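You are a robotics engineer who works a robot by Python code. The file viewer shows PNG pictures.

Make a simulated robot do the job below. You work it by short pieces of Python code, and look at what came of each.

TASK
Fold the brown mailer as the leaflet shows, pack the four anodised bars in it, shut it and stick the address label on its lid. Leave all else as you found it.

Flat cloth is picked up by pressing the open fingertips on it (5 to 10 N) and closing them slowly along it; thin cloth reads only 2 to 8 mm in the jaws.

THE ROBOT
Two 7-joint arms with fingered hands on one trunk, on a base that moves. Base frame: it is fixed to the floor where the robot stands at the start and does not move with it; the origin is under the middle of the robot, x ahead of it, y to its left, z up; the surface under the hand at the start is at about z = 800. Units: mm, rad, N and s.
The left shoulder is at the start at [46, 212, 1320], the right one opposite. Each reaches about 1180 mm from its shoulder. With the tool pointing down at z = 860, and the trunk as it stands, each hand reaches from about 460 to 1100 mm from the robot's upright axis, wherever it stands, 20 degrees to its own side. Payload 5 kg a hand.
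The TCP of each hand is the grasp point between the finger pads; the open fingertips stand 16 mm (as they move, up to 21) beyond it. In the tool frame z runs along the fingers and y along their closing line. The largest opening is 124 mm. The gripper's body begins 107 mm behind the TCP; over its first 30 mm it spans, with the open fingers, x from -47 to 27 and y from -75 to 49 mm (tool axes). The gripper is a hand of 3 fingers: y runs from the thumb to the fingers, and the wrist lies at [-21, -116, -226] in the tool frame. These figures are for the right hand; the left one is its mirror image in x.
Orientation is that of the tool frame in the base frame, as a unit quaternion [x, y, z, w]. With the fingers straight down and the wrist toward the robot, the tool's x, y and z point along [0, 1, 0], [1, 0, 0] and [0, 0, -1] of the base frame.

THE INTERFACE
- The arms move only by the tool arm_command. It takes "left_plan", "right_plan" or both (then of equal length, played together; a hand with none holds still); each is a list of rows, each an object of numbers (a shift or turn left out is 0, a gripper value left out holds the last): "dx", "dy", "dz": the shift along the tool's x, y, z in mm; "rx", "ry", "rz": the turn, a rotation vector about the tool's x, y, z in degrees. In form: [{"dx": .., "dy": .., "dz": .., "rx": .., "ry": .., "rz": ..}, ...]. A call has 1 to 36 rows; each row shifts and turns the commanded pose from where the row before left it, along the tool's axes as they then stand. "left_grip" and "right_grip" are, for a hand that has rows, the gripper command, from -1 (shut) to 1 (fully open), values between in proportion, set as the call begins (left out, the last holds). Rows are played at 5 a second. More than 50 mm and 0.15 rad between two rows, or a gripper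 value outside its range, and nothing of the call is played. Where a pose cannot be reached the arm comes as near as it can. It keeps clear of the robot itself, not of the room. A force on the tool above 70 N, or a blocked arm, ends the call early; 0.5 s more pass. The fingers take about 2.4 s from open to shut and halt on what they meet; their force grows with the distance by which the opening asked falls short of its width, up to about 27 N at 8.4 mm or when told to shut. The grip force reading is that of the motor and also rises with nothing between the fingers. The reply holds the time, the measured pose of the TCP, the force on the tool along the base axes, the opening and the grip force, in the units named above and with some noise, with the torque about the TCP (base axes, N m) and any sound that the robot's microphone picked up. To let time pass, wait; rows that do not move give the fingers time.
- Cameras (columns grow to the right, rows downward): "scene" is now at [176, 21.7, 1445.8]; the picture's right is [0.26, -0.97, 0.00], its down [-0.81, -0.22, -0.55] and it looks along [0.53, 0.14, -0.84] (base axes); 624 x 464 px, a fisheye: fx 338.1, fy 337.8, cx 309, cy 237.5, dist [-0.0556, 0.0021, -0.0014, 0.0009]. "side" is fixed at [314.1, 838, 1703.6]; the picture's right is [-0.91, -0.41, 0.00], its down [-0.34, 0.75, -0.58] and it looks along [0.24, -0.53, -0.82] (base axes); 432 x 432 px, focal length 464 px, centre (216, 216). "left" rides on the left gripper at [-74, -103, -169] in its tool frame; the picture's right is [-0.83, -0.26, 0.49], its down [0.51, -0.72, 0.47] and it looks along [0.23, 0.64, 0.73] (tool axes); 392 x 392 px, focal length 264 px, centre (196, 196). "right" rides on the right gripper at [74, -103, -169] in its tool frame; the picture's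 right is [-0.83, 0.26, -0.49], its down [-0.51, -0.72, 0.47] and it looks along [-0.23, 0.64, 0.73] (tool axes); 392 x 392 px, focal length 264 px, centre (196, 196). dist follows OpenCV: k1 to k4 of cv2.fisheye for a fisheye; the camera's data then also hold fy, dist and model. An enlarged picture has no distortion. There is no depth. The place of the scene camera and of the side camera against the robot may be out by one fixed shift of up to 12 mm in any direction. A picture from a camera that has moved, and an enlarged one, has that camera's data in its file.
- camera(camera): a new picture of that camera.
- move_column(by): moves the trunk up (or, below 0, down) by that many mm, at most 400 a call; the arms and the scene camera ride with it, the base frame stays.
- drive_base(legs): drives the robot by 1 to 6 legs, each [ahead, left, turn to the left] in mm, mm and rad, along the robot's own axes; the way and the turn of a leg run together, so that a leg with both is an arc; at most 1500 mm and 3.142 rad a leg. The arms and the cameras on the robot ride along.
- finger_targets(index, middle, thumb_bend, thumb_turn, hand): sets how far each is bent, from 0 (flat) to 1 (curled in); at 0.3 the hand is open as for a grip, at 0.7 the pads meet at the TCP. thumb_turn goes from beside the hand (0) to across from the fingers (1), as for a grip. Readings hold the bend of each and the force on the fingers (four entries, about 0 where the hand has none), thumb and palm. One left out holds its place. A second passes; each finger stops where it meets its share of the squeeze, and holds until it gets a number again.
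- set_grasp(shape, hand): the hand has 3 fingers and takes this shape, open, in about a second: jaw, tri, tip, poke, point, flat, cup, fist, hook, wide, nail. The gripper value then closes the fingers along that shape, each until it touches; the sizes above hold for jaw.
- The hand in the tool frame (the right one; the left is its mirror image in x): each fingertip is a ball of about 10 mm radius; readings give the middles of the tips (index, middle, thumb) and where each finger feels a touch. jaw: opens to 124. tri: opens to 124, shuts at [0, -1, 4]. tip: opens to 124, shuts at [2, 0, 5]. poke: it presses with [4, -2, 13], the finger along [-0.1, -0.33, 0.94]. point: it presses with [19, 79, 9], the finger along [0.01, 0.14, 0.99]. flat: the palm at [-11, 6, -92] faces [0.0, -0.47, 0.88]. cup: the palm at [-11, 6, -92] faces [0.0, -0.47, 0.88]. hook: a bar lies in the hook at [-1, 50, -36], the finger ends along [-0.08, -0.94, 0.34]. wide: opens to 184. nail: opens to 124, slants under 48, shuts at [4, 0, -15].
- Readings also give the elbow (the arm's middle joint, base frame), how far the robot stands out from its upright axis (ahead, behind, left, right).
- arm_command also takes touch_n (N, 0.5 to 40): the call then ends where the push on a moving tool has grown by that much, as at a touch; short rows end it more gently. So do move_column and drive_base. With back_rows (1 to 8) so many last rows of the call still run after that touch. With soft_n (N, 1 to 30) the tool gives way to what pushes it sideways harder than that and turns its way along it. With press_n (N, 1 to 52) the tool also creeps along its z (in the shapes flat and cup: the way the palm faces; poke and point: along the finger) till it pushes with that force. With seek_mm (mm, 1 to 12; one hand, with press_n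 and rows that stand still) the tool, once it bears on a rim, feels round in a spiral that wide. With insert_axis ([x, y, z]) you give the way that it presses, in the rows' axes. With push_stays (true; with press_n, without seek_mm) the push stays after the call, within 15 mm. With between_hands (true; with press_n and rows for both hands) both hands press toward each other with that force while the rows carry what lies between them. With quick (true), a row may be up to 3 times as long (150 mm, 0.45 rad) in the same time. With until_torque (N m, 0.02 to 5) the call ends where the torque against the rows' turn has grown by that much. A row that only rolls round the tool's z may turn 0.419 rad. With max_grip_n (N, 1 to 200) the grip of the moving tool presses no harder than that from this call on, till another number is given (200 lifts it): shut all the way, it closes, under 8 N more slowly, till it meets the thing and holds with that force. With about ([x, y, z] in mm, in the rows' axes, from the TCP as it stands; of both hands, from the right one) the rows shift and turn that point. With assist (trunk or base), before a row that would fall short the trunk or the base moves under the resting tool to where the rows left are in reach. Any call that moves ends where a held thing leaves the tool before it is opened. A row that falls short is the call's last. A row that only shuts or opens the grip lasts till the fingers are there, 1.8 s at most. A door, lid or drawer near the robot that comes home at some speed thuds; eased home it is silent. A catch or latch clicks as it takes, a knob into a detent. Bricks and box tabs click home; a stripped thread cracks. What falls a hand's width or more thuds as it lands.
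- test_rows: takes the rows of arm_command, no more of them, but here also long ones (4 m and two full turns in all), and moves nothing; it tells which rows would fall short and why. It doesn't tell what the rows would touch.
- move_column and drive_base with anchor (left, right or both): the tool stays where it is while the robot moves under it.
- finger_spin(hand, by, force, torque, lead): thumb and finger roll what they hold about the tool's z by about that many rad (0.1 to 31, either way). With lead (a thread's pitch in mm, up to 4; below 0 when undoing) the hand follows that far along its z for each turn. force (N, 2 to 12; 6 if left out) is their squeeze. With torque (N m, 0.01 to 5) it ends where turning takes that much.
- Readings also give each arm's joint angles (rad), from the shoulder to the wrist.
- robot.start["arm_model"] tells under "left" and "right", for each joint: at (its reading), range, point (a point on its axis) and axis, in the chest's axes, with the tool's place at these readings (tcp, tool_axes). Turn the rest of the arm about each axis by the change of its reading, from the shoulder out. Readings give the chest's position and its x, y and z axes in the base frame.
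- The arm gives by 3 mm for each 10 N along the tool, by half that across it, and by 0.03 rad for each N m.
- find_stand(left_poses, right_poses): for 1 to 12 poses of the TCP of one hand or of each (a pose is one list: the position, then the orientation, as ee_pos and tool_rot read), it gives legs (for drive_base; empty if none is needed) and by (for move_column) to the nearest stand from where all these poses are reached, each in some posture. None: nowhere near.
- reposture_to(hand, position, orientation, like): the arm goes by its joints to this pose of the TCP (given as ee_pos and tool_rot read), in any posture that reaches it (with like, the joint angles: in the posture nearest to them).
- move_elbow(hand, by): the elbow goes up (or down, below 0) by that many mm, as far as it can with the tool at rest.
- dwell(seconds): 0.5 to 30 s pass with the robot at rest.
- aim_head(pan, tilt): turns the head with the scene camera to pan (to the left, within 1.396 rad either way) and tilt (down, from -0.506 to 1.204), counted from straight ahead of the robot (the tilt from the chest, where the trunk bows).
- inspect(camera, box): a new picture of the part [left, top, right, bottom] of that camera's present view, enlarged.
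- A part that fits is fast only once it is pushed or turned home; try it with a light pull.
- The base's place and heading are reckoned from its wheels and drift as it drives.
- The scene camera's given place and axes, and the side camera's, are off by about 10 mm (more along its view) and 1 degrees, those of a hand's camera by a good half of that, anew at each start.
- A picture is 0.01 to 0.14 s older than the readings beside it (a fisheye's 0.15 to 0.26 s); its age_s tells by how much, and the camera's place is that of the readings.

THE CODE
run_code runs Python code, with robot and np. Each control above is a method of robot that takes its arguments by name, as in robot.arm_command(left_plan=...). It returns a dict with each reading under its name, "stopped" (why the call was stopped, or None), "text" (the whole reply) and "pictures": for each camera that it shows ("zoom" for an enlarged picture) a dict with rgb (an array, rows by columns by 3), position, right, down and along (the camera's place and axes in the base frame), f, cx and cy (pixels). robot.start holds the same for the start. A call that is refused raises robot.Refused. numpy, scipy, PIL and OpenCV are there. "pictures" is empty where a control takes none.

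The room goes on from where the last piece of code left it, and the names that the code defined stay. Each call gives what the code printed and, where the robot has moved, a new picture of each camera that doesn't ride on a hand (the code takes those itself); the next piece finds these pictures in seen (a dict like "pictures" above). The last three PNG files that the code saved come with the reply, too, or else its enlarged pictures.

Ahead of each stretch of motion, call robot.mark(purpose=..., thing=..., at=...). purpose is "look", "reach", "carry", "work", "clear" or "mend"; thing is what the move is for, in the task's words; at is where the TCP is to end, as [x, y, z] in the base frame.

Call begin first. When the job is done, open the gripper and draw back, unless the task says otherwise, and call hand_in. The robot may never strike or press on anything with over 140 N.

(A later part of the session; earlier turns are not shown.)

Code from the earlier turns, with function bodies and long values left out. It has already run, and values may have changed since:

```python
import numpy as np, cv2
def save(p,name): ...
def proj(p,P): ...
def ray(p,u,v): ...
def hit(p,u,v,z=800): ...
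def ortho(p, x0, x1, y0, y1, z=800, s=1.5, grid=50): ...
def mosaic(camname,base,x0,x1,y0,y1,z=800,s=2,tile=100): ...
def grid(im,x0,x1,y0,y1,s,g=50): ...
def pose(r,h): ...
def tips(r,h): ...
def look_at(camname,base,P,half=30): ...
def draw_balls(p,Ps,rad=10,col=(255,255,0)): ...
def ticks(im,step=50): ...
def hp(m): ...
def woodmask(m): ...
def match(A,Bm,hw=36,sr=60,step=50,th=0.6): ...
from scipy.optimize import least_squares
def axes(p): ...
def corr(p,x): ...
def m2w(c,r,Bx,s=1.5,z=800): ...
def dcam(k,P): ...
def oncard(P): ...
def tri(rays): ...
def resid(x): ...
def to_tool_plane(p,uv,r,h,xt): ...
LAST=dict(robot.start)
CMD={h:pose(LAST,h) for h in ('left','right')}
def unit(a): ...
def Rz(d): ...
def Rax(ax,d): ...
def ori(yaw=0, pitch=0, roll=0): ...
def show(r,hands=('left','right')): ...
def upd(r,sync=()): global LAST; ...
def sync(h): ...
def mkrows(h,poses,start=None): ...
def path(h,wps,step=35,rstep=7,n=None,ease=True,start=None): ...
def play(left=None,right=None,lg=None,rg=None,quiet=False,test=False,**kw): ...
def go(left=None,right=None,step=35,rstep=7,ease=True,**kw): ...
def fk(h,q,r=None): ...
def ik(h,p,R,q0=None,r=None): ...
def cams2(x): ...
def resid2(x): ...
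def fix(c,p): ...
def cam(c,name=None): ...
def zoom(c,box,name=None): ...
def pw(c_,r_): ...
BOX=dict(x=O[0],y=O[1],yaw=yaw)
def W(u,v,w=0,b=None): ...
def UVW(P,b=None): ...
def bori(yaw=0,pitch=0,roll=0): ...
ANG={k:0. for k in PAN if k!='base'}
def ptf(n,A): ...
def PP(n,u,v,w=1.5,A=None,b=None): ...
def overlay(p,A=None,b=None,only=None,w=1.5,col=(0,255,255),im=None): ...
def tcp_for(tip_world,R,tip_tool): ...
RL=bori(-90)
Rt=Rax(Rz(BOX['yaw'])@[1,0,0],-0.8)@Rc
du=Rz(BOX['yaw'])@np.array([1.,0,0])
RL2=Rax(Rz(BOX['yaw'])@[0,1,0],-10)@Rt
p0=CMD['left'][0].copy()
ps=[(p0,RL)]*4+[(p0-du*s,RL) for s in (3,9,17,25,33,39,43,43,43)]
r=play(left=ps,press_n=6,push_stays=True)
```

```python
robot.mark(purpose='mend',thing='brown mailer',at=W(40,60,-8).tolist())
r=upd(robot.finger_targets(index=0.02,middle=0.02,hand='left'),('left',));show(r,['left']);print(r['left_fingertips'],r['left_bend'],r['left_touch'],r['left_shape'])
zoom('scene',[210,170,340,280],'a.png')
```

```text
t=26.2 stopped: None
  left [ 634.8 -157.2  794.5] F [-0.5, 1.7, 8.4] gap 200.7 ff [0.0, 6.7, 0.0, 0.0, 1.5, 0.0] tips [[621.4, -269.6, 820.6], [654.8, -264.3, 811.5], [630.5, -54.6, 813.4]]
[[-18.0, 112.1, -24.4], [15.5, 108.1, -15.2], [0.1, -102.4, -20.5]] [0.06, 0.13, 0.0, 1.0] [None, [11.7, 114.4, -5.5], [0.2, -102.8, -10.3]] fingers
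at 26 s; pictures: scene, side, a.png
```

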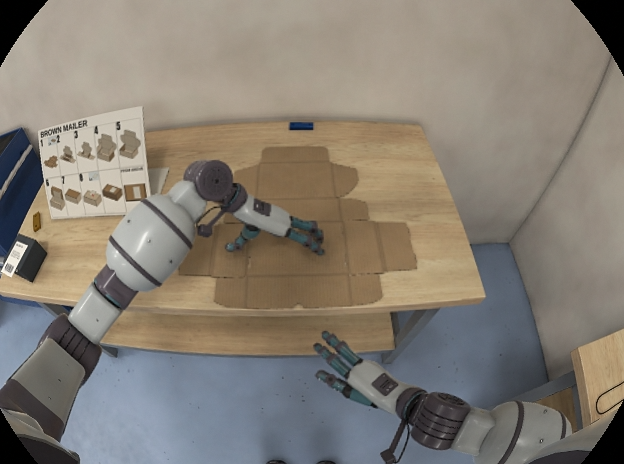

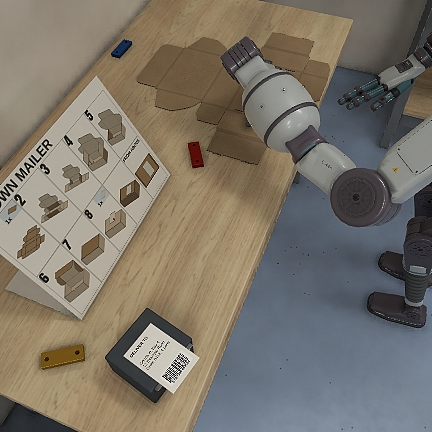

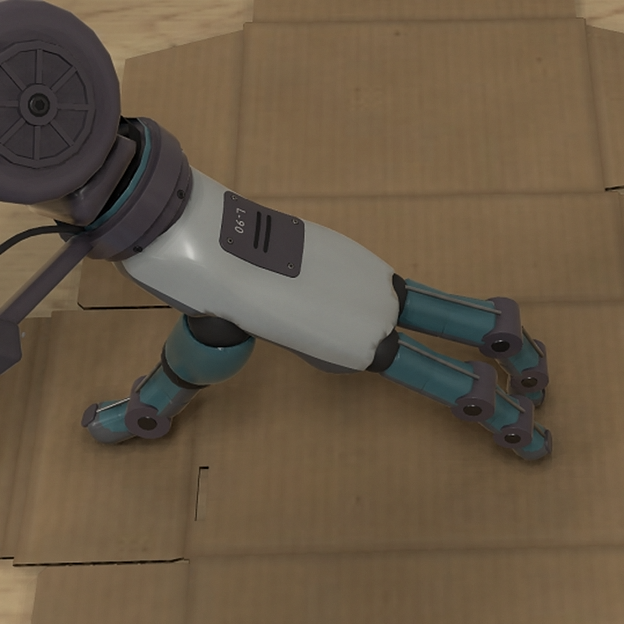

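```python
r=go(left=[(W(5,55,9),RL),(W(40,60,9),RL)],step=16)
print(r['left_fingertips'],r['left_bend'])
if r['left_bend'][1]>0.06:
    r=upd(robot.finger_targets(middle=0.02,hand='left'));print(r['left_fingertips'],r['left_bend'])
```

```text
t=27.2 stopped: stopped in row 3 (left hand): the held thing left the tool; the commanded pose is now the measured one
  left [ 638.1 -156.4  801.4] F [0.7, -0.1, 0.5] gap 202.4 ff [0.0, 0.0, 0.0, 0.0, 0.0, 0.0] tips [[628.0, -272.9, 828.0], [657.7, -269.2, 814.3], [634.5, -55.3, 819.6]]
[[-15.0, 115.8, -27.3], [14.9, 113.4, -13.6], [0.7, -101.3, -17.6]] [0.02, 0.11, 0.0, 1.0]
[[-15.9, 115.6, -27.6], [14.8, 126.5, -18.8], [0.7, -101.3, -17.6]] [0.02, 0.03, 0.0, 1.0]
at 28 s; pictures: scene, side
```

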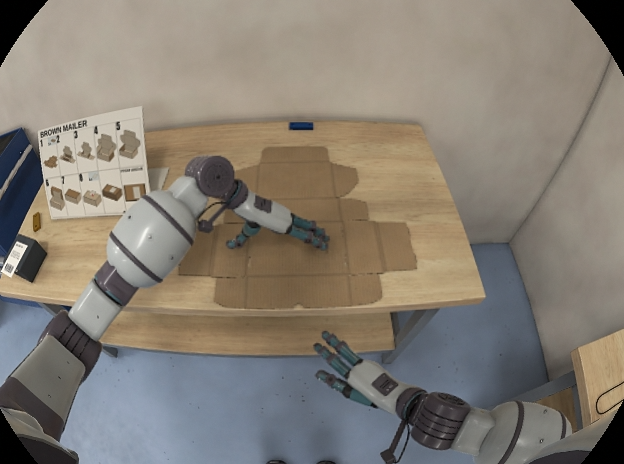

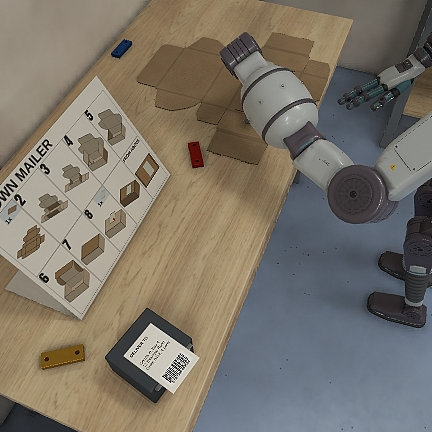

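```python
RL3=Rax(du,0.9)@RL
r=go(left=[(W(25,58,3),RL3),(W(38,60,-3),RL3)],step=16,rstep=4)
p0=CMD['left'][0].copy()
robot.mark(purpose='work',thing='brown mailer',at=(p0-42*du).tolist())
ps=[(p0,RL3)]*4+[(p0-du*s,RL3) for s in (3,9,17,25,33,39,43,43,43)]
r=play(left=ps,press_n=6,push_stays=True)
print(r['left_touch'],r['left_fingertips'])
```

```text
t=29.7 stopped: None
  left [ 673.3 -153.2  794.3] F [0.6, -0.7, -0.5] gap 202.7 ff [0.0, 0.0, 0.0, 0.0, 0.0, 0.0] tips [[662.4, -269.7, 820.3], [693.7, -280.1, 812.5], [669.8, -52.2, 813.3]]
t=32.4 stopped: None
  left [ 630.6 -156.3  792.4] F [2.3, 0.2, 7.1] gap 204.3 ff [0.0, 3.4, 0.1, 0.0, 3.3, 0.1] tips [[619.7, -272.7, 819.3], [651.3, -282.7, 811.1], [628.9, -55.5, 812.1]]
[None, [15.0, 126.7, -12.2], [2.6, -102.9, -10.0]] [[-15.9, 115.6, -27.6], [15.2, 127.1, -19.4], [2.8, -100.9, -19.1]]
at 32 s; pictures: scene, side
```

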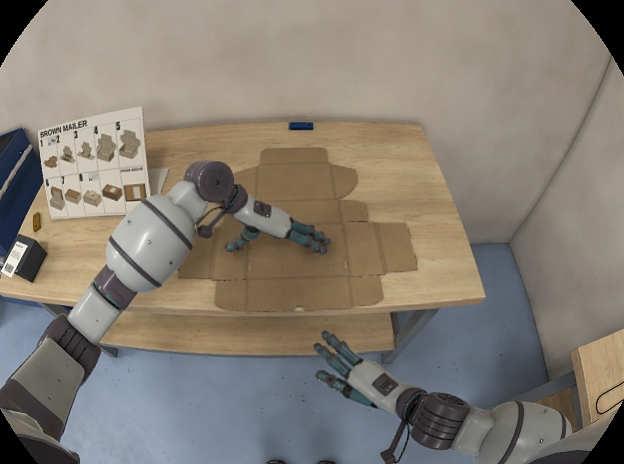

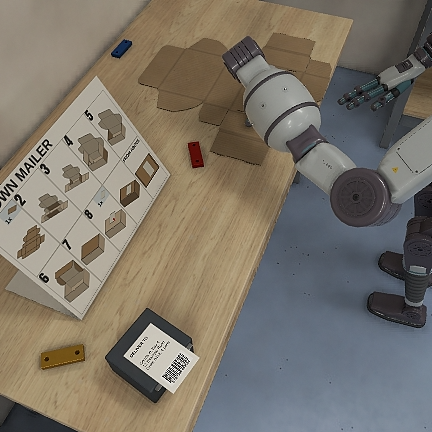

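```python
S=cam('scene')
z=zoom('scene',[200,200,430,330]);save(overlay(z,w=3),'a.png')
B4=(440,740,-540,100)
m,_=mosaic('scene',S,*B4,z=803,s=2);save(grid(m,*B4,2),'b.png')
```

```text
at 32 s; pictures: a.png, b.png
```

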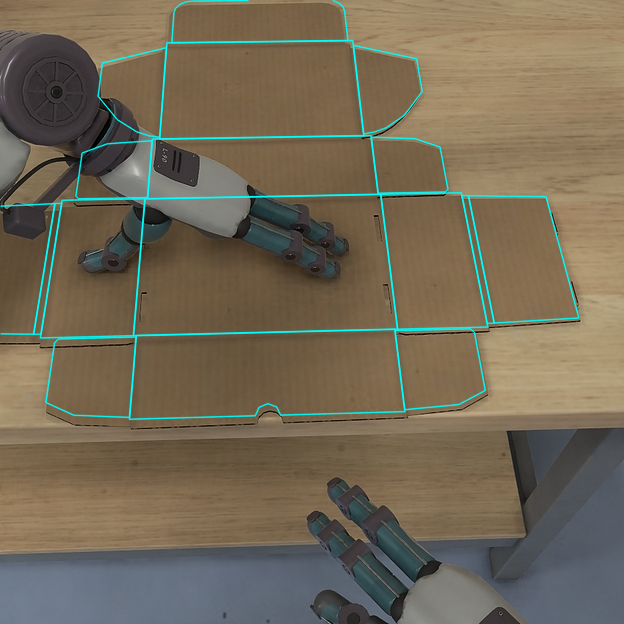

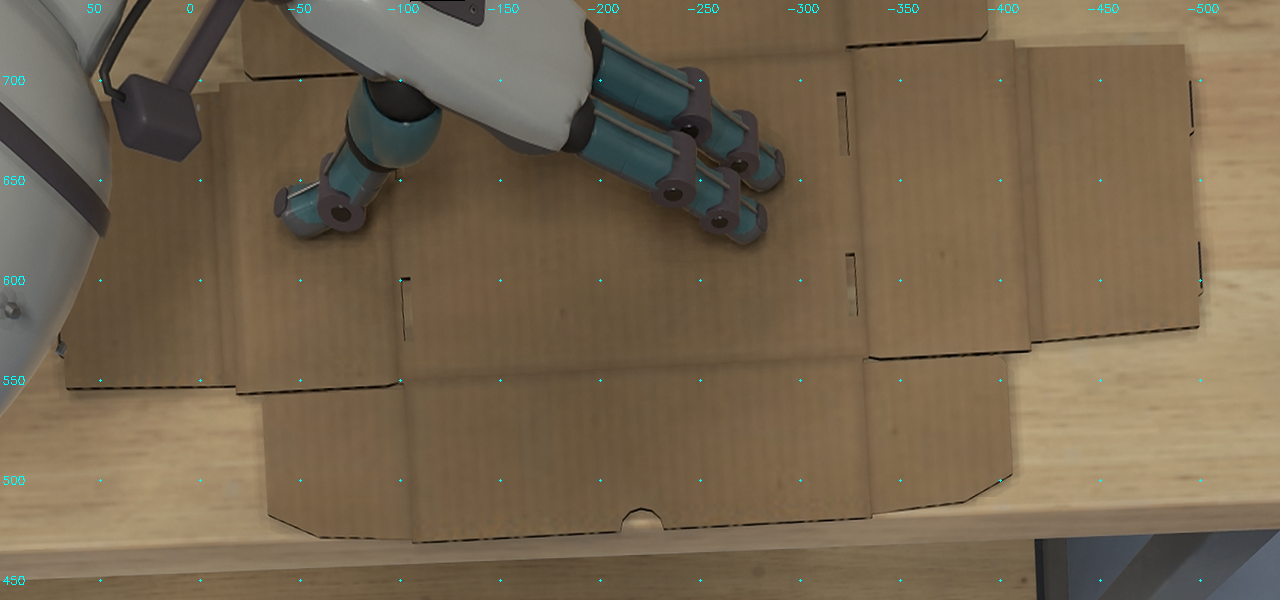

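```python
BOX=dict(x=631.3,y=-213.1,yaw=3.1);du=Rz(BOX['yaw'])@np.array([1.,0,0]);dv=Rz(BOX['yaw'])@np.array([0,1.,0])
MT=np.array(LAST['right_fingertips'][1]);print(MT)
RF=bori(22,8)
def ftip(u,v,w,R=None,t=None):
    R=RF if R is None else R
    return (tcp_for(W(u,v,w),R,MT if t is None else t),R)
wp=[ftip(-200,20,-17),ftip(-176,65,-14)]
t=play(right=path('right',wp+[ftip(-160,65,15),ftip(-130,65,50),ftip(-60,65,55)]),test=True)
print([UVW(tcp_for(W(-165,65,-14),RF,MT)+RF@np.array(x)) for x in LAST['right_fingertips']])
```

```text
[-15.4 130.4 -24.1]
every row is in reach
right fingertips at the last pose, as now bent (base frame): [[545.0, -130.0, 859.0], [569.0, -153.0, 855.0], [481.0, -121.0, 880.0]]
[array([-187.65,   89.18,  -10.23]), array([-165.,   65.,  -14.]), array([-250.77,  102.07,   11.11])]
at 32 s; pictures: scene, side
```

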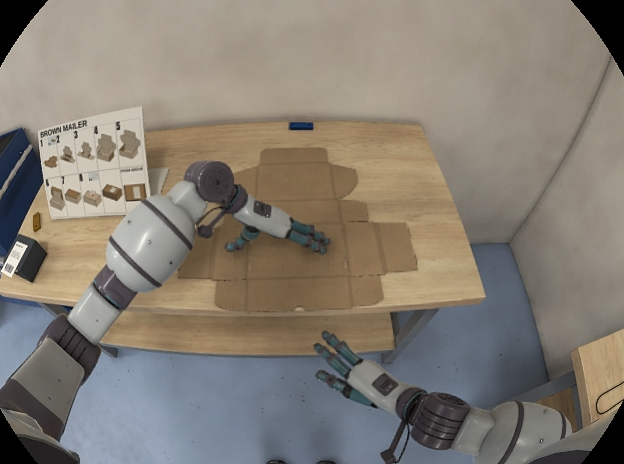

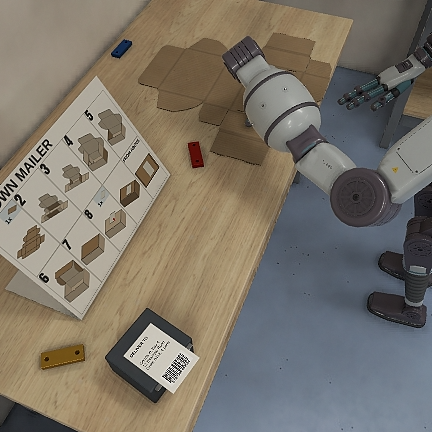

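```python
robot.mark(purpose='reach',thing='front wall of the mailer',at=ftip(-164,65,-14)[0].tolist())
r=go(right=wp,step=28)
r=play(right=[ftip(u,65,-14) for u in np.arange(-172,-159,1.5)],touch_n=1.5)
print(UVW(tips(r,'right')),r['right_touch'] if 'right_touch' in r else None,r['right_fingertips'])
S=cam('scene');D=cam('side');P=tips(r,'right')[1]
save(draw_balls(look_at('scene',S,P,52),tips(r,'right'),9.3),'a.png')
save(draw_balls(look_at('side',D,P,36),tips(r,'right'),9.3),'b.png')
pr=cam('right');save(draw_balls(look_at('right',pr,P,40),tips(r,'right'),9.3),'c.png')
```

```text
t=34.3 stopped: None
  right [ 333.2 -198.1  744.2] F [-0.1, -0.6, 0.2] gap 0.1 ff [0.0, 0.1, 0.1, 0.0, 0.0, 0.1] tips [[429.9, -136.1, 790.1], [453.8, -159.1, 786.2], [366.2, -126.6, 811.5]]
t=36.5 stopped: stopped in row 8 (right hand): the force on the tool changed by as much as was asked; the commanded pose now lies on the row's line, as far along as the tool got
  right [ 344.6 -198.2  744. ] F [0.0, -1.0, 0.0] gap 0.1 ff [0.0, 0.1, 0.1, 0.0, 0.1, 0.0] tips [[441.2, -136.3, 790.2], [465.0, -159.2, 786.4], [377.4, -126.8, 811.5]]
[[-185.71   87.02   -9.8 ]
 [-163.1    62.81  -13.64]
 [-248.84   99.95   11.48]] None [[15.5, 119.1, -29.5], [-15.4, 130.4, -24.1], [51.1, 68.9, -58.1]]
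at 36 s; pictures: scene, side, a.png, b.png, c.png
```

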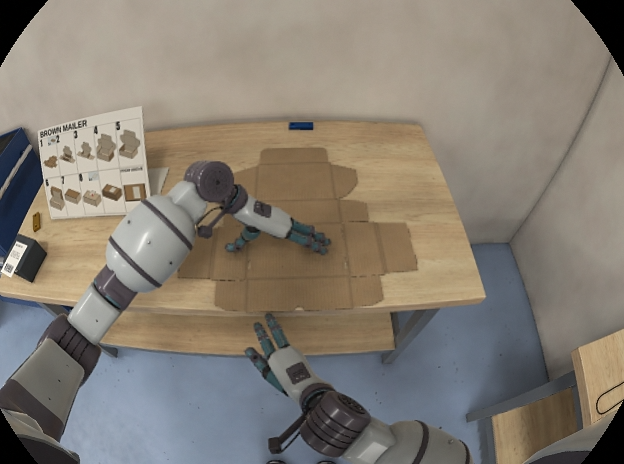

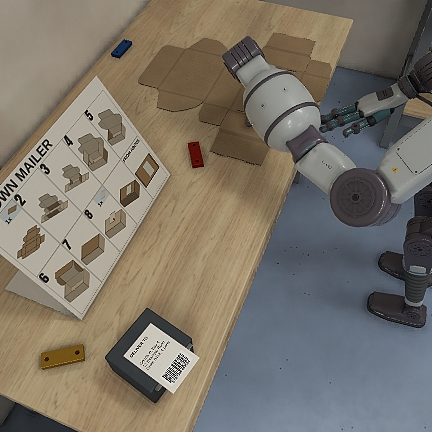

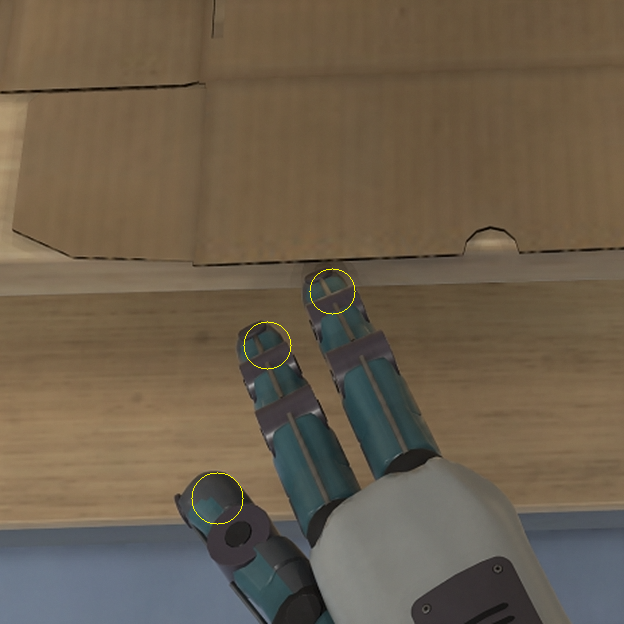

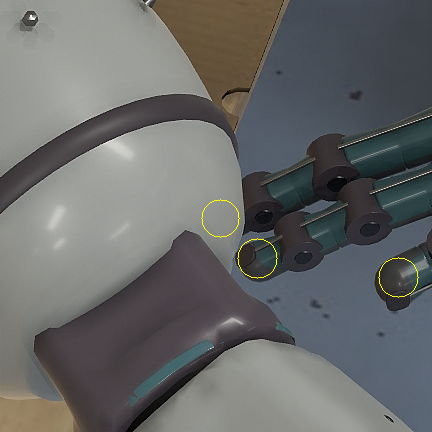

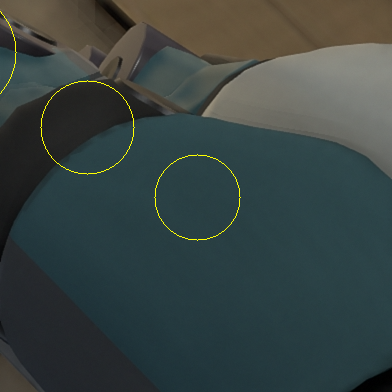

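```python
def fw(th,r,c=13):
    t=np.radians(th);return (-77.3-r*np.cos(t)-c*np.sin(t),1.5+r*np.sin(t)-c*np.cos(t))
c0=UVW(CMD['right'][0]+CMD['right'][1]@MT);RFm=CMD['right'][1];print(c0)
pts=[(c0[0],-9),(c0[0],-5),(c0[0]+.3,-1.5),(c0[0]+1.2,2),(c0[0]+3.3,6),fw(15.5,78,12.5),fw(20,75),fw(26,72),fw(33,69),fw(40,67),fw(45,66)]
robot.mark(purpose='work',thing='front wall of the mailer',at=ftip(pts[-1][0],c0[1],pts[-1][1])[0].tolist())
r=play(right=[ftip(u,c0[1],w,RFm) for u,w in pts]+[ftip(pts[-1][0],c0[1],pts[-1][1],RFm)]*2)
print(r['left_contact_force'],r.get('right_touch'),r['right_ft_torque'])
S=cam('scene');ANG['front']=45
z=zoom('scene',[200,200,430,330]);save(overlay(z,w=3),'a.png')
```

```text
[-163.1    62.81  -13.64]
t=39.5 stopped: None
  right [ 374.3 -196.4  796.8] F [-2.3, 0.5, -1.7] gap 0.1 ff [0.0, 3.0, 0.1, 0.1, 0.1, 0.1] tips [[470.6, -133.7, 842.4], [496.9, -157.0, 840.2], [407.0, -124.6, 864.0]]
[2.0, 0.8, 6.4] [None, [-23.6, 137.9, -33.2], None] [-0.12, 0.14, 0.14]
at 39 s; pictures: scene, side, a.png
```

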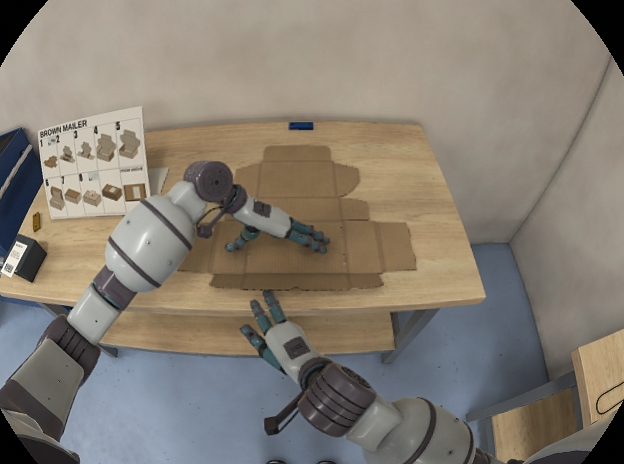

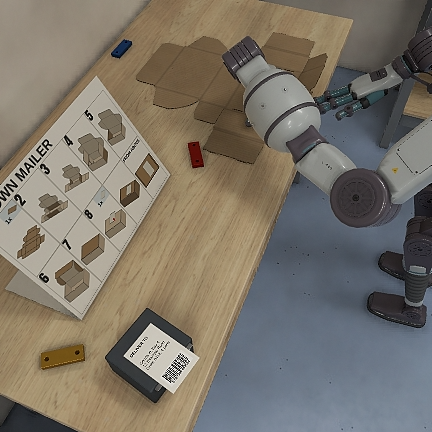

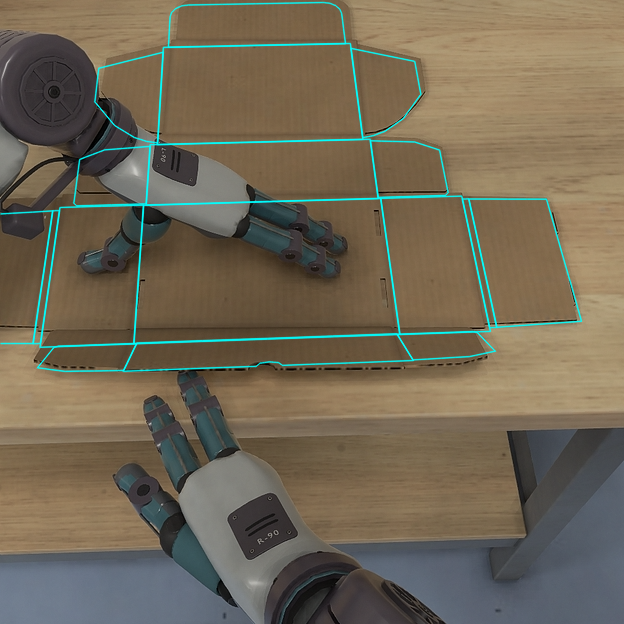

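```python
def fit(obs,free,A=None,b=None,apply=True,prior=None):
    A=dict(A or ANG);b=dict(b or BOX)
    x0=np.array([b[k] if k in b else A[k] for k in free],float)
    def setx(x):
        for k,v in zip(free,x):
            (b if k in b else A)[k]=float(v)
    def f(x):
        setx(x);out=[]
        for p,n,uvw,px in obs:
            P=PP(n,*uvw,A=A,b=b);out+=list((proj(p,P)[0]-px)*((P-p['position'])@p['along'])/p['f'])
        return np.r_[out,(x-x0)*.01]
    s=least_squares(f,x0,loss='soft_l1');setx(s.x)
    print({k:round(v,1) for k,v in zip(free,s.x.tolist())},'res mm',np.abs(s.fun[:2*len(obs)].reshape(-1,2)).max(1).round(1))
    if apply: ANG.update(A);BOX.update(b)
    return A,b
z1=zoom('scene',[170,215,310,310]);z2=zoom('scene',[295,200,430,310]);z3=zoom('scene',[230,130,370,230])
save(ticks(z1['rgb']),'a.png');save(ticks(z2['rgb']),'b.png');save(ticks(z3['rgb']),'c.png')
```

```text
at 39 s; pictures: a.png, b.png, c.png
```

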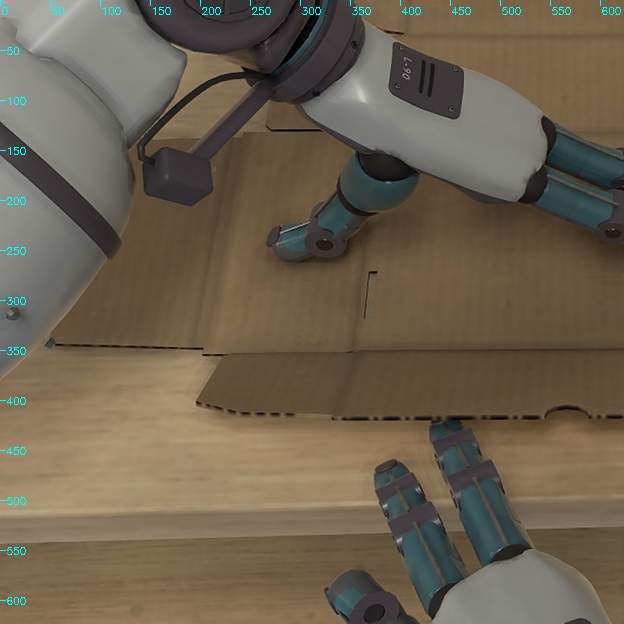

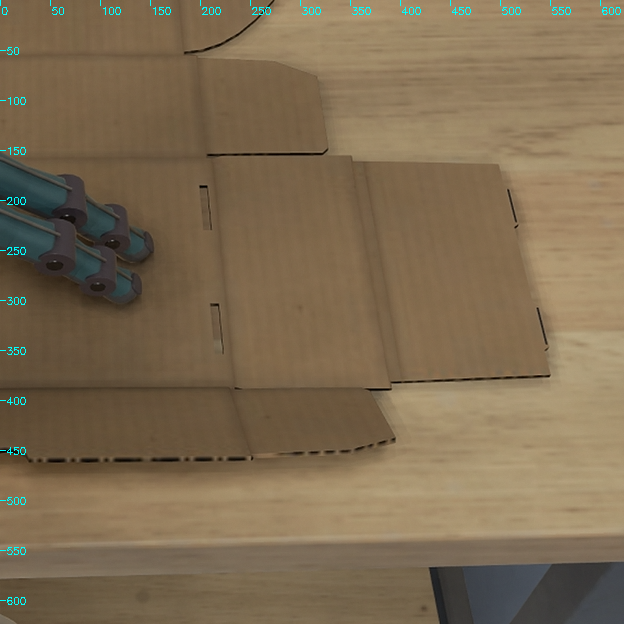

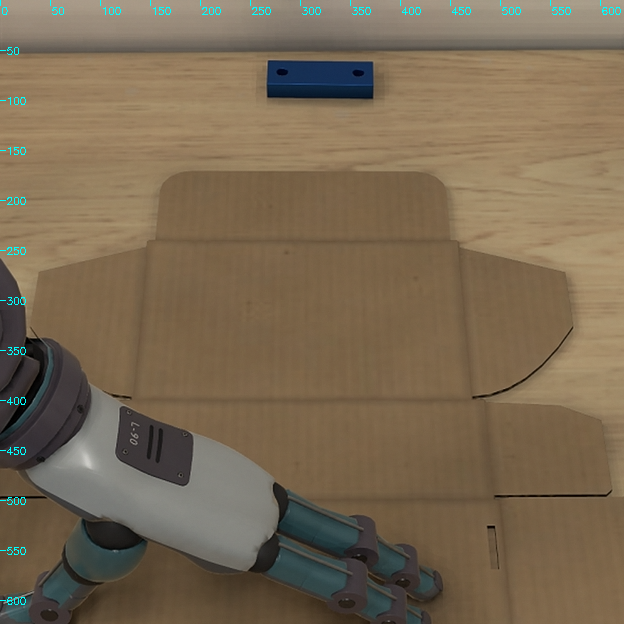

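```python
obs=[(z1,'outL',(-77.4,199,3),(203,354)),(z1,'outL',(77.4,199,3),(243,133)),(z2,'outR',(77.4,-199,3),(352,156)),(z2,'outR',(-77.4,-199,3),(391,388)),(z2,'inR',(-70.4,-283.5,3),(549,375)),(z2,'inR',(70.4,-283.5,3),(499,165)),
(z3,'lid',(306.3,107.4,3),(148,240)),(z3,'lid',(306.3,-107.4,3),(459,240)),(z3,'flapL',(274,178,3),(39,271)),(z3,'flapR',(274,-178,3),(565,272)),
(z1,'front',(-156.5,115,3),(333,416)),(z2,'front',(-156.5,-115,3),(252,456)),(z1,'earFL',(-139.3,186,3),(197,402)),(z2,'earFR',(-139.3,-186,3),(395,437))]
fit(obs,['x','y','yaw','front']);print(UVW(tips(LAST,'right')),UVW(tips(LAST,'left')))
```

```text
{'x': 641.8, 'y': -211.0, 'yaw': 1.3, 'front': 37.0} res mm [0.1 0.5 0.4 0.1 0.5 0.6 0.3 0.1 0.5 0.3 0.  0.4 0.1 0.6]
[[-169.38   81.08   42.38]
 [-143.62   57.13   40.21]
 [-232.86   91.54   63.98]] [[-23.37 -60.51  20.54]
 [  9.35 -69.2   11.7 ]
 [ -9.21 157.72  12.61]]
at 39 s; pictures: none, as the robot has not moved
```

```python
du=Rz(BOX['yaw'])@np.array([1.,0,0]);dv=Rz(BOX['yaw'])@np.array([0,1.,0])
robot.mark(purpose='work',thing='front wall of the mailer',at=ftip(-70,57,62)[0].tolist())
r=play(left=[CMD['left']]*5,press_n=15,push_stays=True)
pts=[fw(42,71,12),fw(49,67),fw(57,64),fw(66,62),fw(75,61),fw(84,60),fw(93,60),fw(101,60),fw(107,60),fw(110,60),fw(110,60),fw(110,60)]
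r=play(right=[ftip(u,57,w,RFm) for u,w in pts])
print(r['left_contact_force'],r.get('right_touch'),UVW(tips(r,'right'))[1])
S=cam('scene');ANG['front']=110
z=zoom('scene',[200,200,430,330]);save(overlay(z,w=3),'a.png')
```

```text
t=40.4 stopped: stopped in row 2 (left hand): the held thing left the tool; the commanded pose is now the measured one
  left [ 630.2 -157.1  793.7] F [-0.3, -0.4, 6.2] gap 203.9 ff [0.0, 3.9, 0.1, 0.1, 1.8, 0.0] tips [[618.0, -273.6, 819.2], [651.3, -286.0, 812.1], [629.3, -55.5, 815.0]]
t=43.2 stopped: None
  right [ 452.6 -193.8  816.8] F [-1.8, 1.2, -1.6] gap 0.1 ff [0.0, 2.5, 0.0, 0.0, 0.1, 0.0] tips [[549.2, -130.9, 861.7], [575.1, -153.9, 858.6], [485.6, -121.9, 883.7]]
[0.5, -0.4, 4.7] [None, [-22.4, 142.6, -24.7], None] [-65.41  58.55  58.58]
at 43 s; pictures: scene, side, a.png
```

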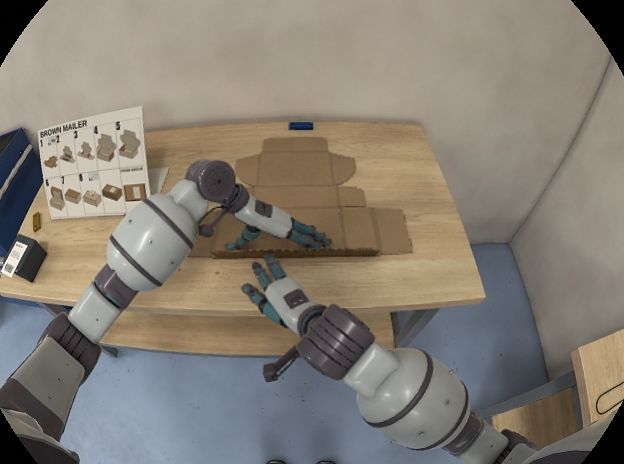

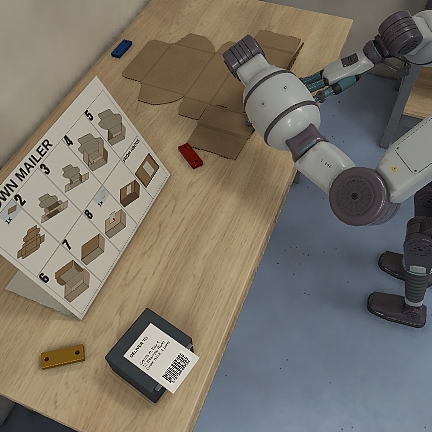

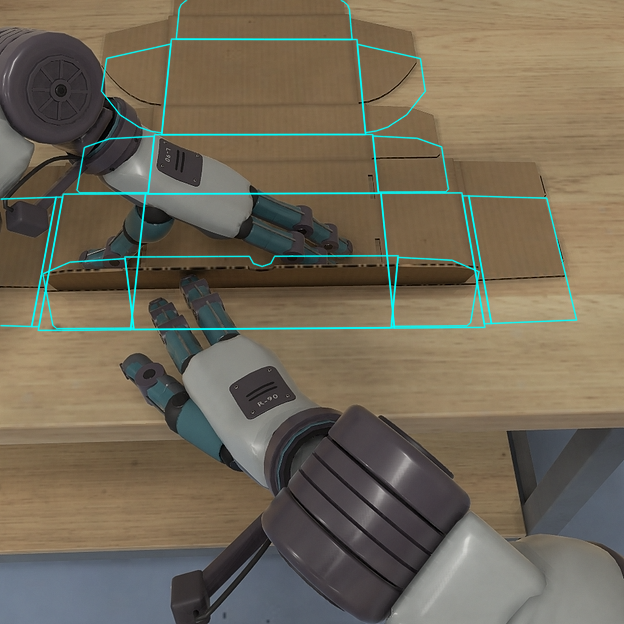

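```python
z1=zoom('scene',[170,195,310,290]);z2=zoom('scene',[295,180,430,290]);z3=zoom('scene',[230,120,370,220])
save(ticks(z1['rgb']),'a.png');save(ticks(z2['rgb']),'b.png');save(ticks(z3['rgb']),'c.png')
```

```text
at 43 s; pictures: a.png, b.png, c.png
```

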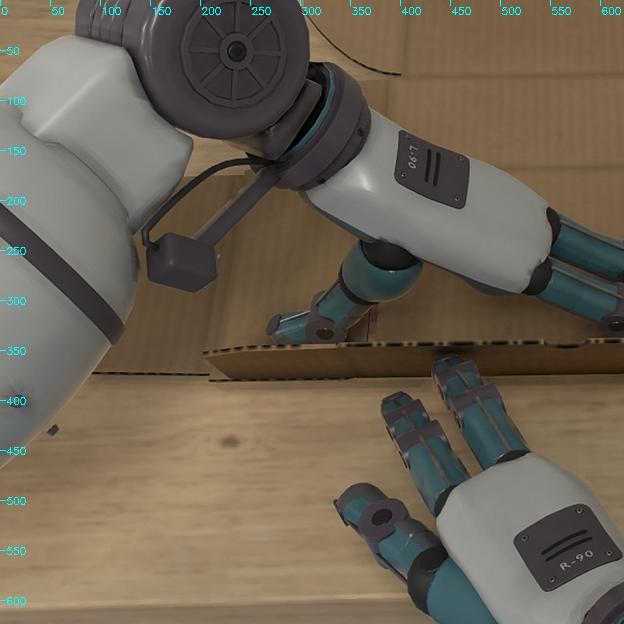

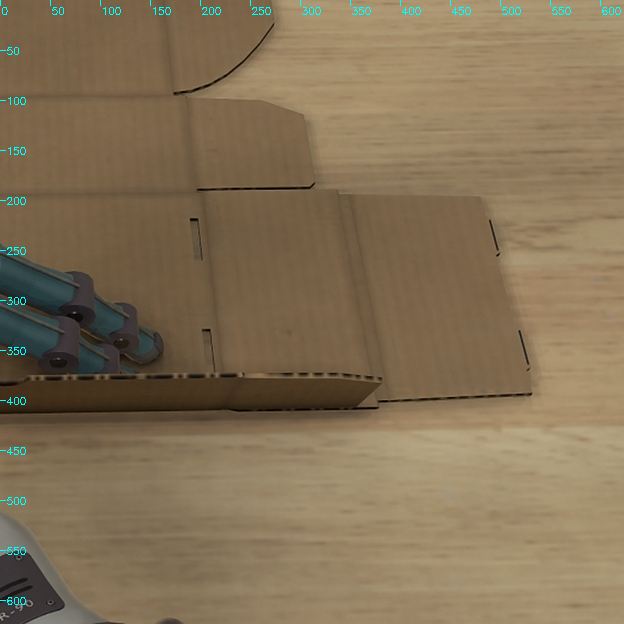

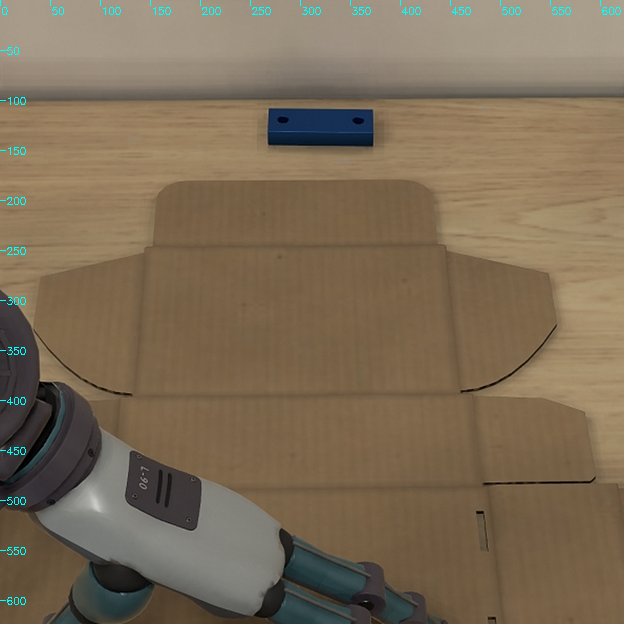

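```python
obs=[(z1,'outL',(77.4,199,3),(244,172)),(z2,'outR',(77.4,-199,3),(338,190)),(z2,'outR',(-77.4,-199,3),(378,407)),(z2,'inR',(-70.4,-283.5,3),(531,393)),(z2,'inR',(70.4,-283.5,3),(482,196)),
(z3,'lid',(306.3,107.4,3),(145,246)),(z3,'lid',(306.3,-107.4,3),(445,244)),(z3,'flapL',(274,178,3),(41,278)),(z3,'flapR',(274,-178,3),(548,273)),
(z1,'front',(-156.5,115,1.5),(340,344)),(z2,'front',(-156.5,-115,1.5),(243,375)),(z1,'earFL',(-139.3,186,1.5),(203,353)),(z2,'earFR',(-139.3,-186,1.5),(381,380))]
ANG['front']=70;fit(obs,['x','y','yaw','front']);print(UVW(tips(LAST,'right')),UVW(tips(LAST,'left')))
```

```text
{'x': 685.3, 'y': -207.9, 'yaw': 2.1, 'front': 70.9} res mm [1.  0.4 0.5 0.7 1.  0.4 0.1 0.6 0.1 1.  0.7 1.  0.1]
[[-133.23   81.88   61.66]
 [-108.19   57.98   58.58]
 [-196.41   93.17   83.72]] [[-66.75 -62.49  18.99]
 [-36.65 -73.81  12.53]
 [-49.66 155.22  14.43]]
at 43 s; pictures: none, as the robot has not moved
```

```python
du=Rz(BOX['yaw'])@np.array([1.,0,0]);dv=Rz(BOX['yaw'])@np.array([0,1.,0])
RL=bori(-90)
robot.mark(purpose='mend',thing='brown mailer',at=W(45,45,0).tolist())
a=[fw(t,62) for t in (66,58,50,42,35,32)]
Rp=[ftip(u,57,w,RFm) for u,w in a];Rp+=[Rp[-1]]*6
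l0=CMD['left']
Lp=[l0]*2+path('left',[(W(-45,52,10),RL),(W(0,48,18),RL),(W(45,45,6),RL)],n=10)
r=play(Lp,Rp,lg=1)
print(r['left_shape'],r['left_fingertips'])
S=cam('scene')
z1=zoom('scene',[170,195,310,290]);z2=zoom('scene',[295,180,430,290])
save(ticks(z1['rgb']),'a.png');save(ticks(z2['rgb']),'b.png')
```

```text
t=46.0 stopped: None
  left [ 729.3 -160.5  803.7] F [0.4, 0.4, 0.1] gap 183.9 ff [0.0, 0.1, 0.0, 0.0, 0.0, 0.0] tips [[724.7, -262.0, 822.7], [748.8, -262.0, 821.5], [725.1, -58.3, 823.7]]
  right [ 428.  -192.8  780.4] F [-0.1, -0.3, -0.5] gap 0.1 ff [0.1, 0.0, 0.1, 0.0, 0.0, 0.0] tips [[524.7, -130.5, 825.9], [549.5, -153.5, 822.5], [461.1, -121.2, 847.6]]
wide [[-8.7, 101.2, -19.0], [15.4, 102.2, -17.9], [-0.2, -102.3, -20.0]]
at 46 s; pictures: scene, side, a.png, b.png
```

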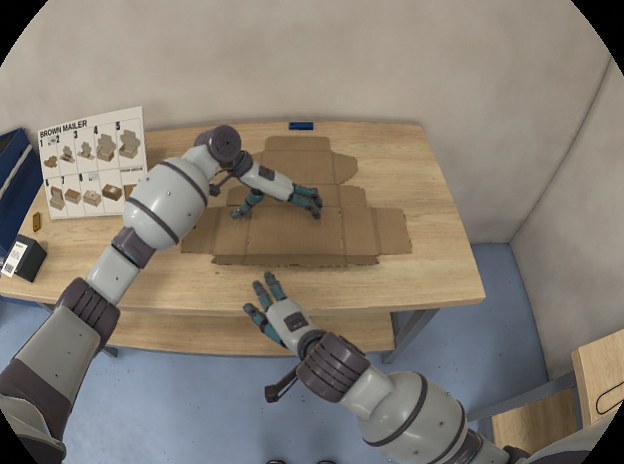

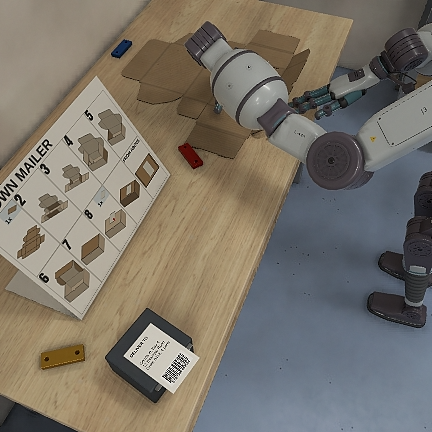

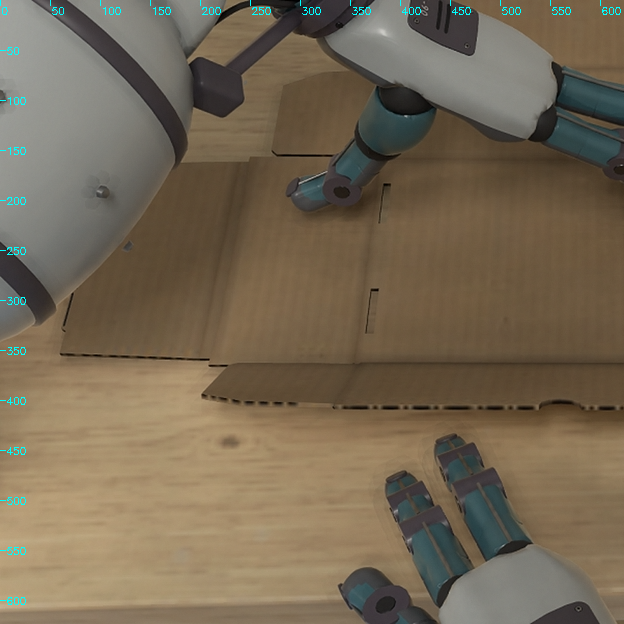

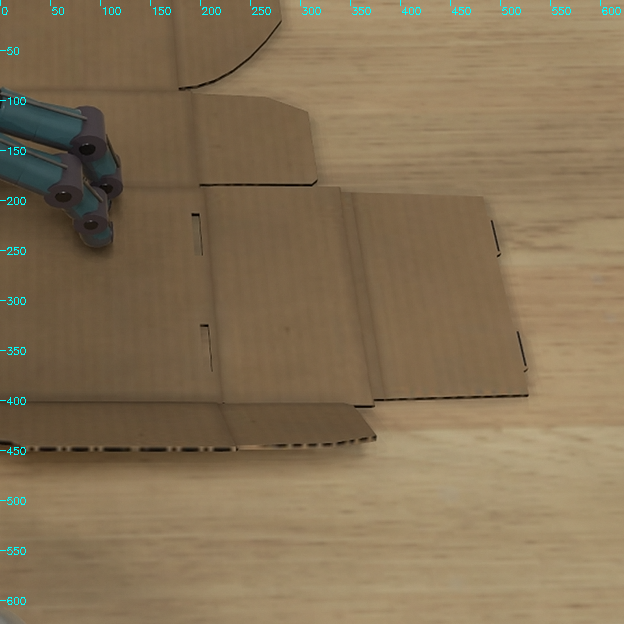

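```python
obs=[(z1,'outL',(77.4,199,3),(249,157)),(z1,'outL',(-77.4,199,3),(209,364)),(z1,'inL',(-70.4,283.5,3),(61,353)),(z2,'outR',(77.4,-199,3),(341,188)),(z2,'outR',(-77.4,-199,3),(374,405)),(z2,'inR',(-70.4,-283.5,3),(528,394)),(z2,'inR',(70.4,-283.5,3),(484,197)),
(z1,'front',(-156.5,115,1.5),(333,407)),(z2,'front',(-156.5,-115,1.5),(237,449)),(z1,'earFL',(-139.3,186,1.5),(202,395)),(z2,'earFR',(-139.3,-186,1.5),(376,437))]
ANG['front']=45;fit(obs,['x','y','yaw','front']);print(UVW(tips(LAST,'right')),UVW(tips(LAST,'left')))
```

```text
{'x': 692.0, 'y': -207.7, 'yaw': 0.7, 'front': 42.4} res mm [0.6 0.1 0.4 0.6 0.2 0.5 0.6 0.7 0.3 0.5 0.9]
[[-166.38   79.11   25.89]
 [-141.9    55.88   22.49]
 [-229.88   89.18   47.62]] [[ 32.07 -54.68  22.73]
 [ 56.18 -55.01  21.53]
 [ 34.86 148.97  23.71]]
at 46 s; pictures: none, as the robot has not moved
```

```python
du=Rz(BOX['yaw'])@np.array([1.,0,0]);dv=Rz(BOX['yaw'])@np.array([0,1.,0])
pL=CMD['left'][0].copy();pL[2]=794.
robot.mark(purpose='work',thing='front wall of the mailer',at=ftip(-57,50,60)[0].tolist())
r=play(left=[(pL+[0,0,5],RL),(pL,RL)]+[(pL,RL)]*5,press_n=18,push_stays=True)
if r['stopped'] is None and r['left_contact_force'][2]>13:
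    pts=[fw(t,62 if t<70 else 60,12.5) for t in (38,45,53,61,69,77,85,93,100,107,113,118,121,121,121)]
    r=play(right=[ftip(u,50,w,RFm) for u,w in pts])
    print(r['left_contact_force'],r.get('right_touch'),UVW(tips(r,'right'))[1])
    S=cam('scene');ANG['front']=121
    z=zoom('scene',[200,180,430,310]);save(overlay(z,w=1.5),'a.png')
    z2=zoom('scene',[295,180,430,290]);save(ticks(z2['rgb']),'b.png')
```

```text
t=47.9 stopped: None
  left [ 730.5 -159.3  793.6] F [0.8, 3.0, 17.5] gap 183.9 ff [0.0, 10.6, 0.0, 0.0, 6.7, 0.1] tips [[726.1, -260.1, 814.2], [749.8, -260.3, 814.0], [726.5, -55.5, 811.7]]
t=51.4 stopped: None
  right [ 512.8 -194.9  817.2] F [-1.6, 1.5, 1.3] gap 0.1 ff [0.1, 3.2, 0.1, 0.1, 0.1, 0.0] tips [[608.8, -132.2, 863.5], [635.6, -153.4, 862.7], [545.0, -123.1, 884.6]]
[0.6, 1.8, 18.8] [None, [-21.1, 145.2, -27.1], None] [-55.8   54.95  62.71]
at 51 s; pictures: scene, side, a.png, b.png
```

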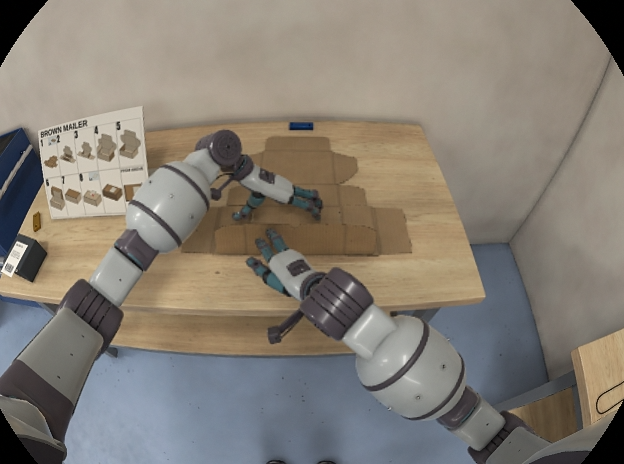

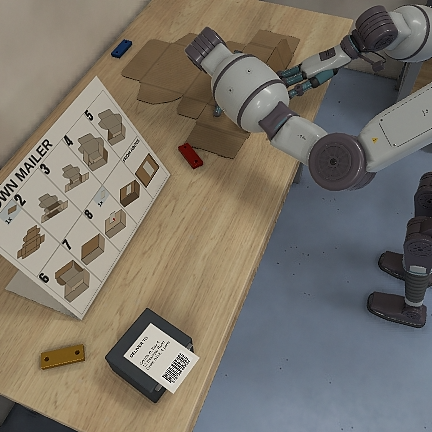

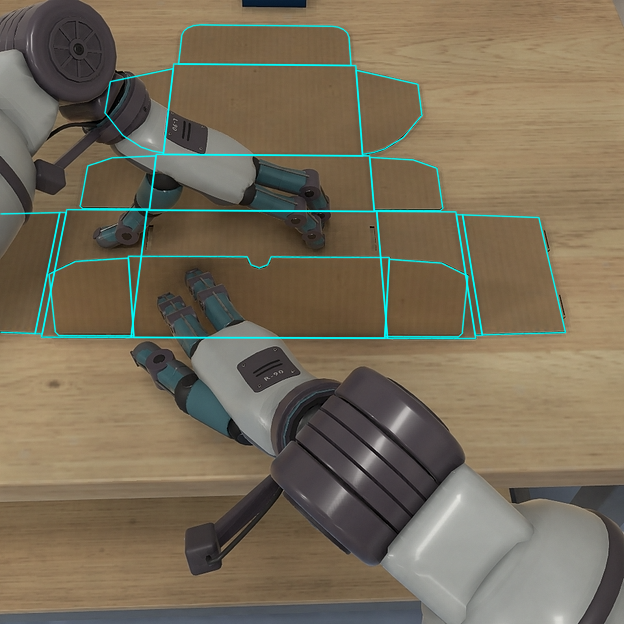

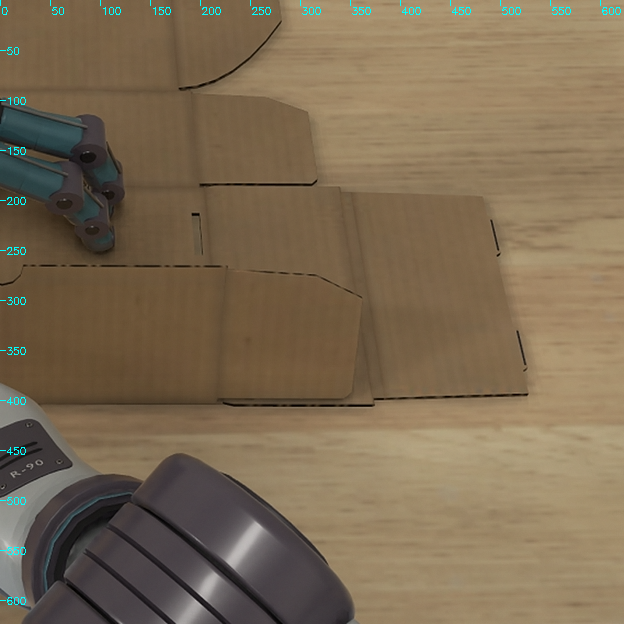

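```python
fit([(z2,'front',(-156.5,-115,0),(227,267)),(z2,'earFR',(-139.3,-186,0),(361,297))],['front'])
robot.mark(purpose='clear',thing='front wall of the mailer',at=ftip(-105,50,62)[0].tolist())
r=play(right=[ftip(u,50,w,RFm) for u,w in [fw(t,61,12.5) for t in (116,107,97,87,79,76)]])
z2=zoom('scene',[295,180,430,290]);save(ticks(z2['rgb']),'b.png')
```

```text
{'front': 122.0} res mm [0.8 0.8]
t=53.6 stopped: None
  right [ 466.7 -197.5  813.4] F [-0.7, -0.8, 0.5] gap 0.1 ff [0.0, 0.0, 0.1, 0.1, 0.1, 0.1] tips [[563.5, -135.3, 858.8], [587.1, -157.2, 854.9], [499.9, -125.8, 880.4]]
at 54 s; pictures: scene, side, b.png
```

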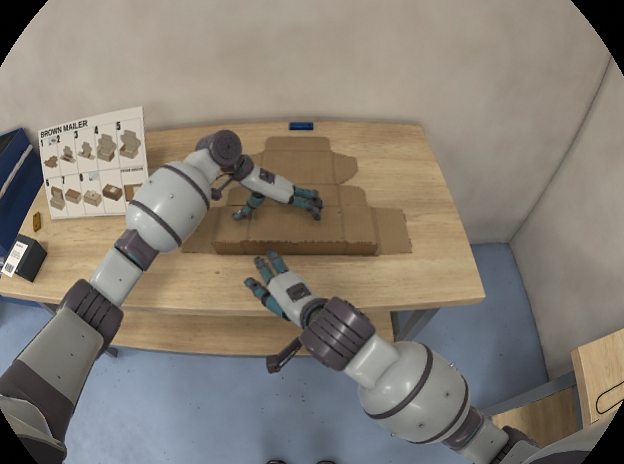

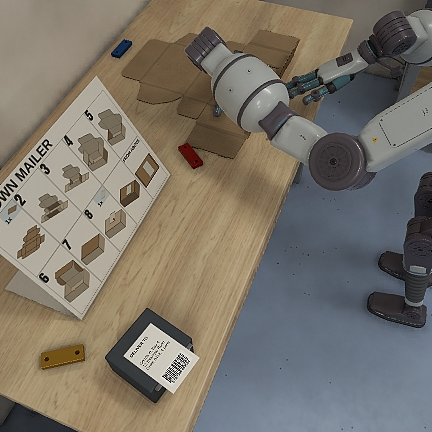

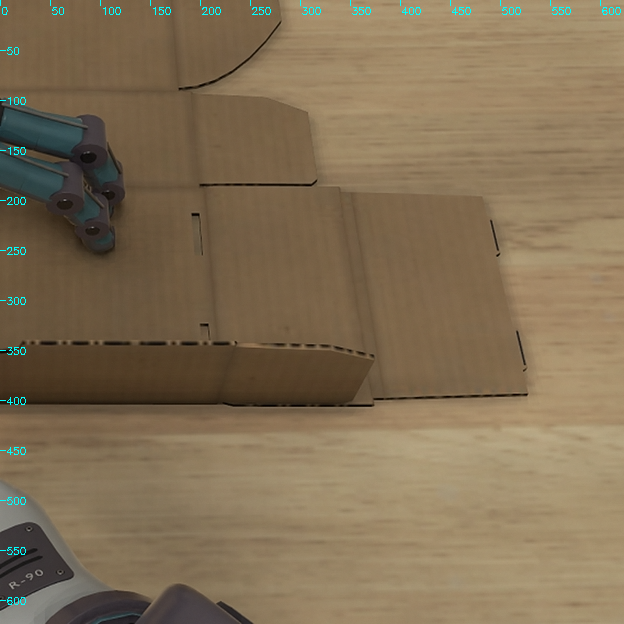

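```python
fit([(z2,'front',(-156.5,-115,1.5),(236,343)),(z2,'earFR',(-139.3,-186,1.5),(374,357))],['front','earFR'])
print(UVW(tips(LAST,'right'))[1])
```

```text
{'front': 79.5, 'earFR': 0.4} res mm [0.2 0.4]
[-104.31   51.76   54.87]
at 54 s; pictures: none, as the robot has not moved
```

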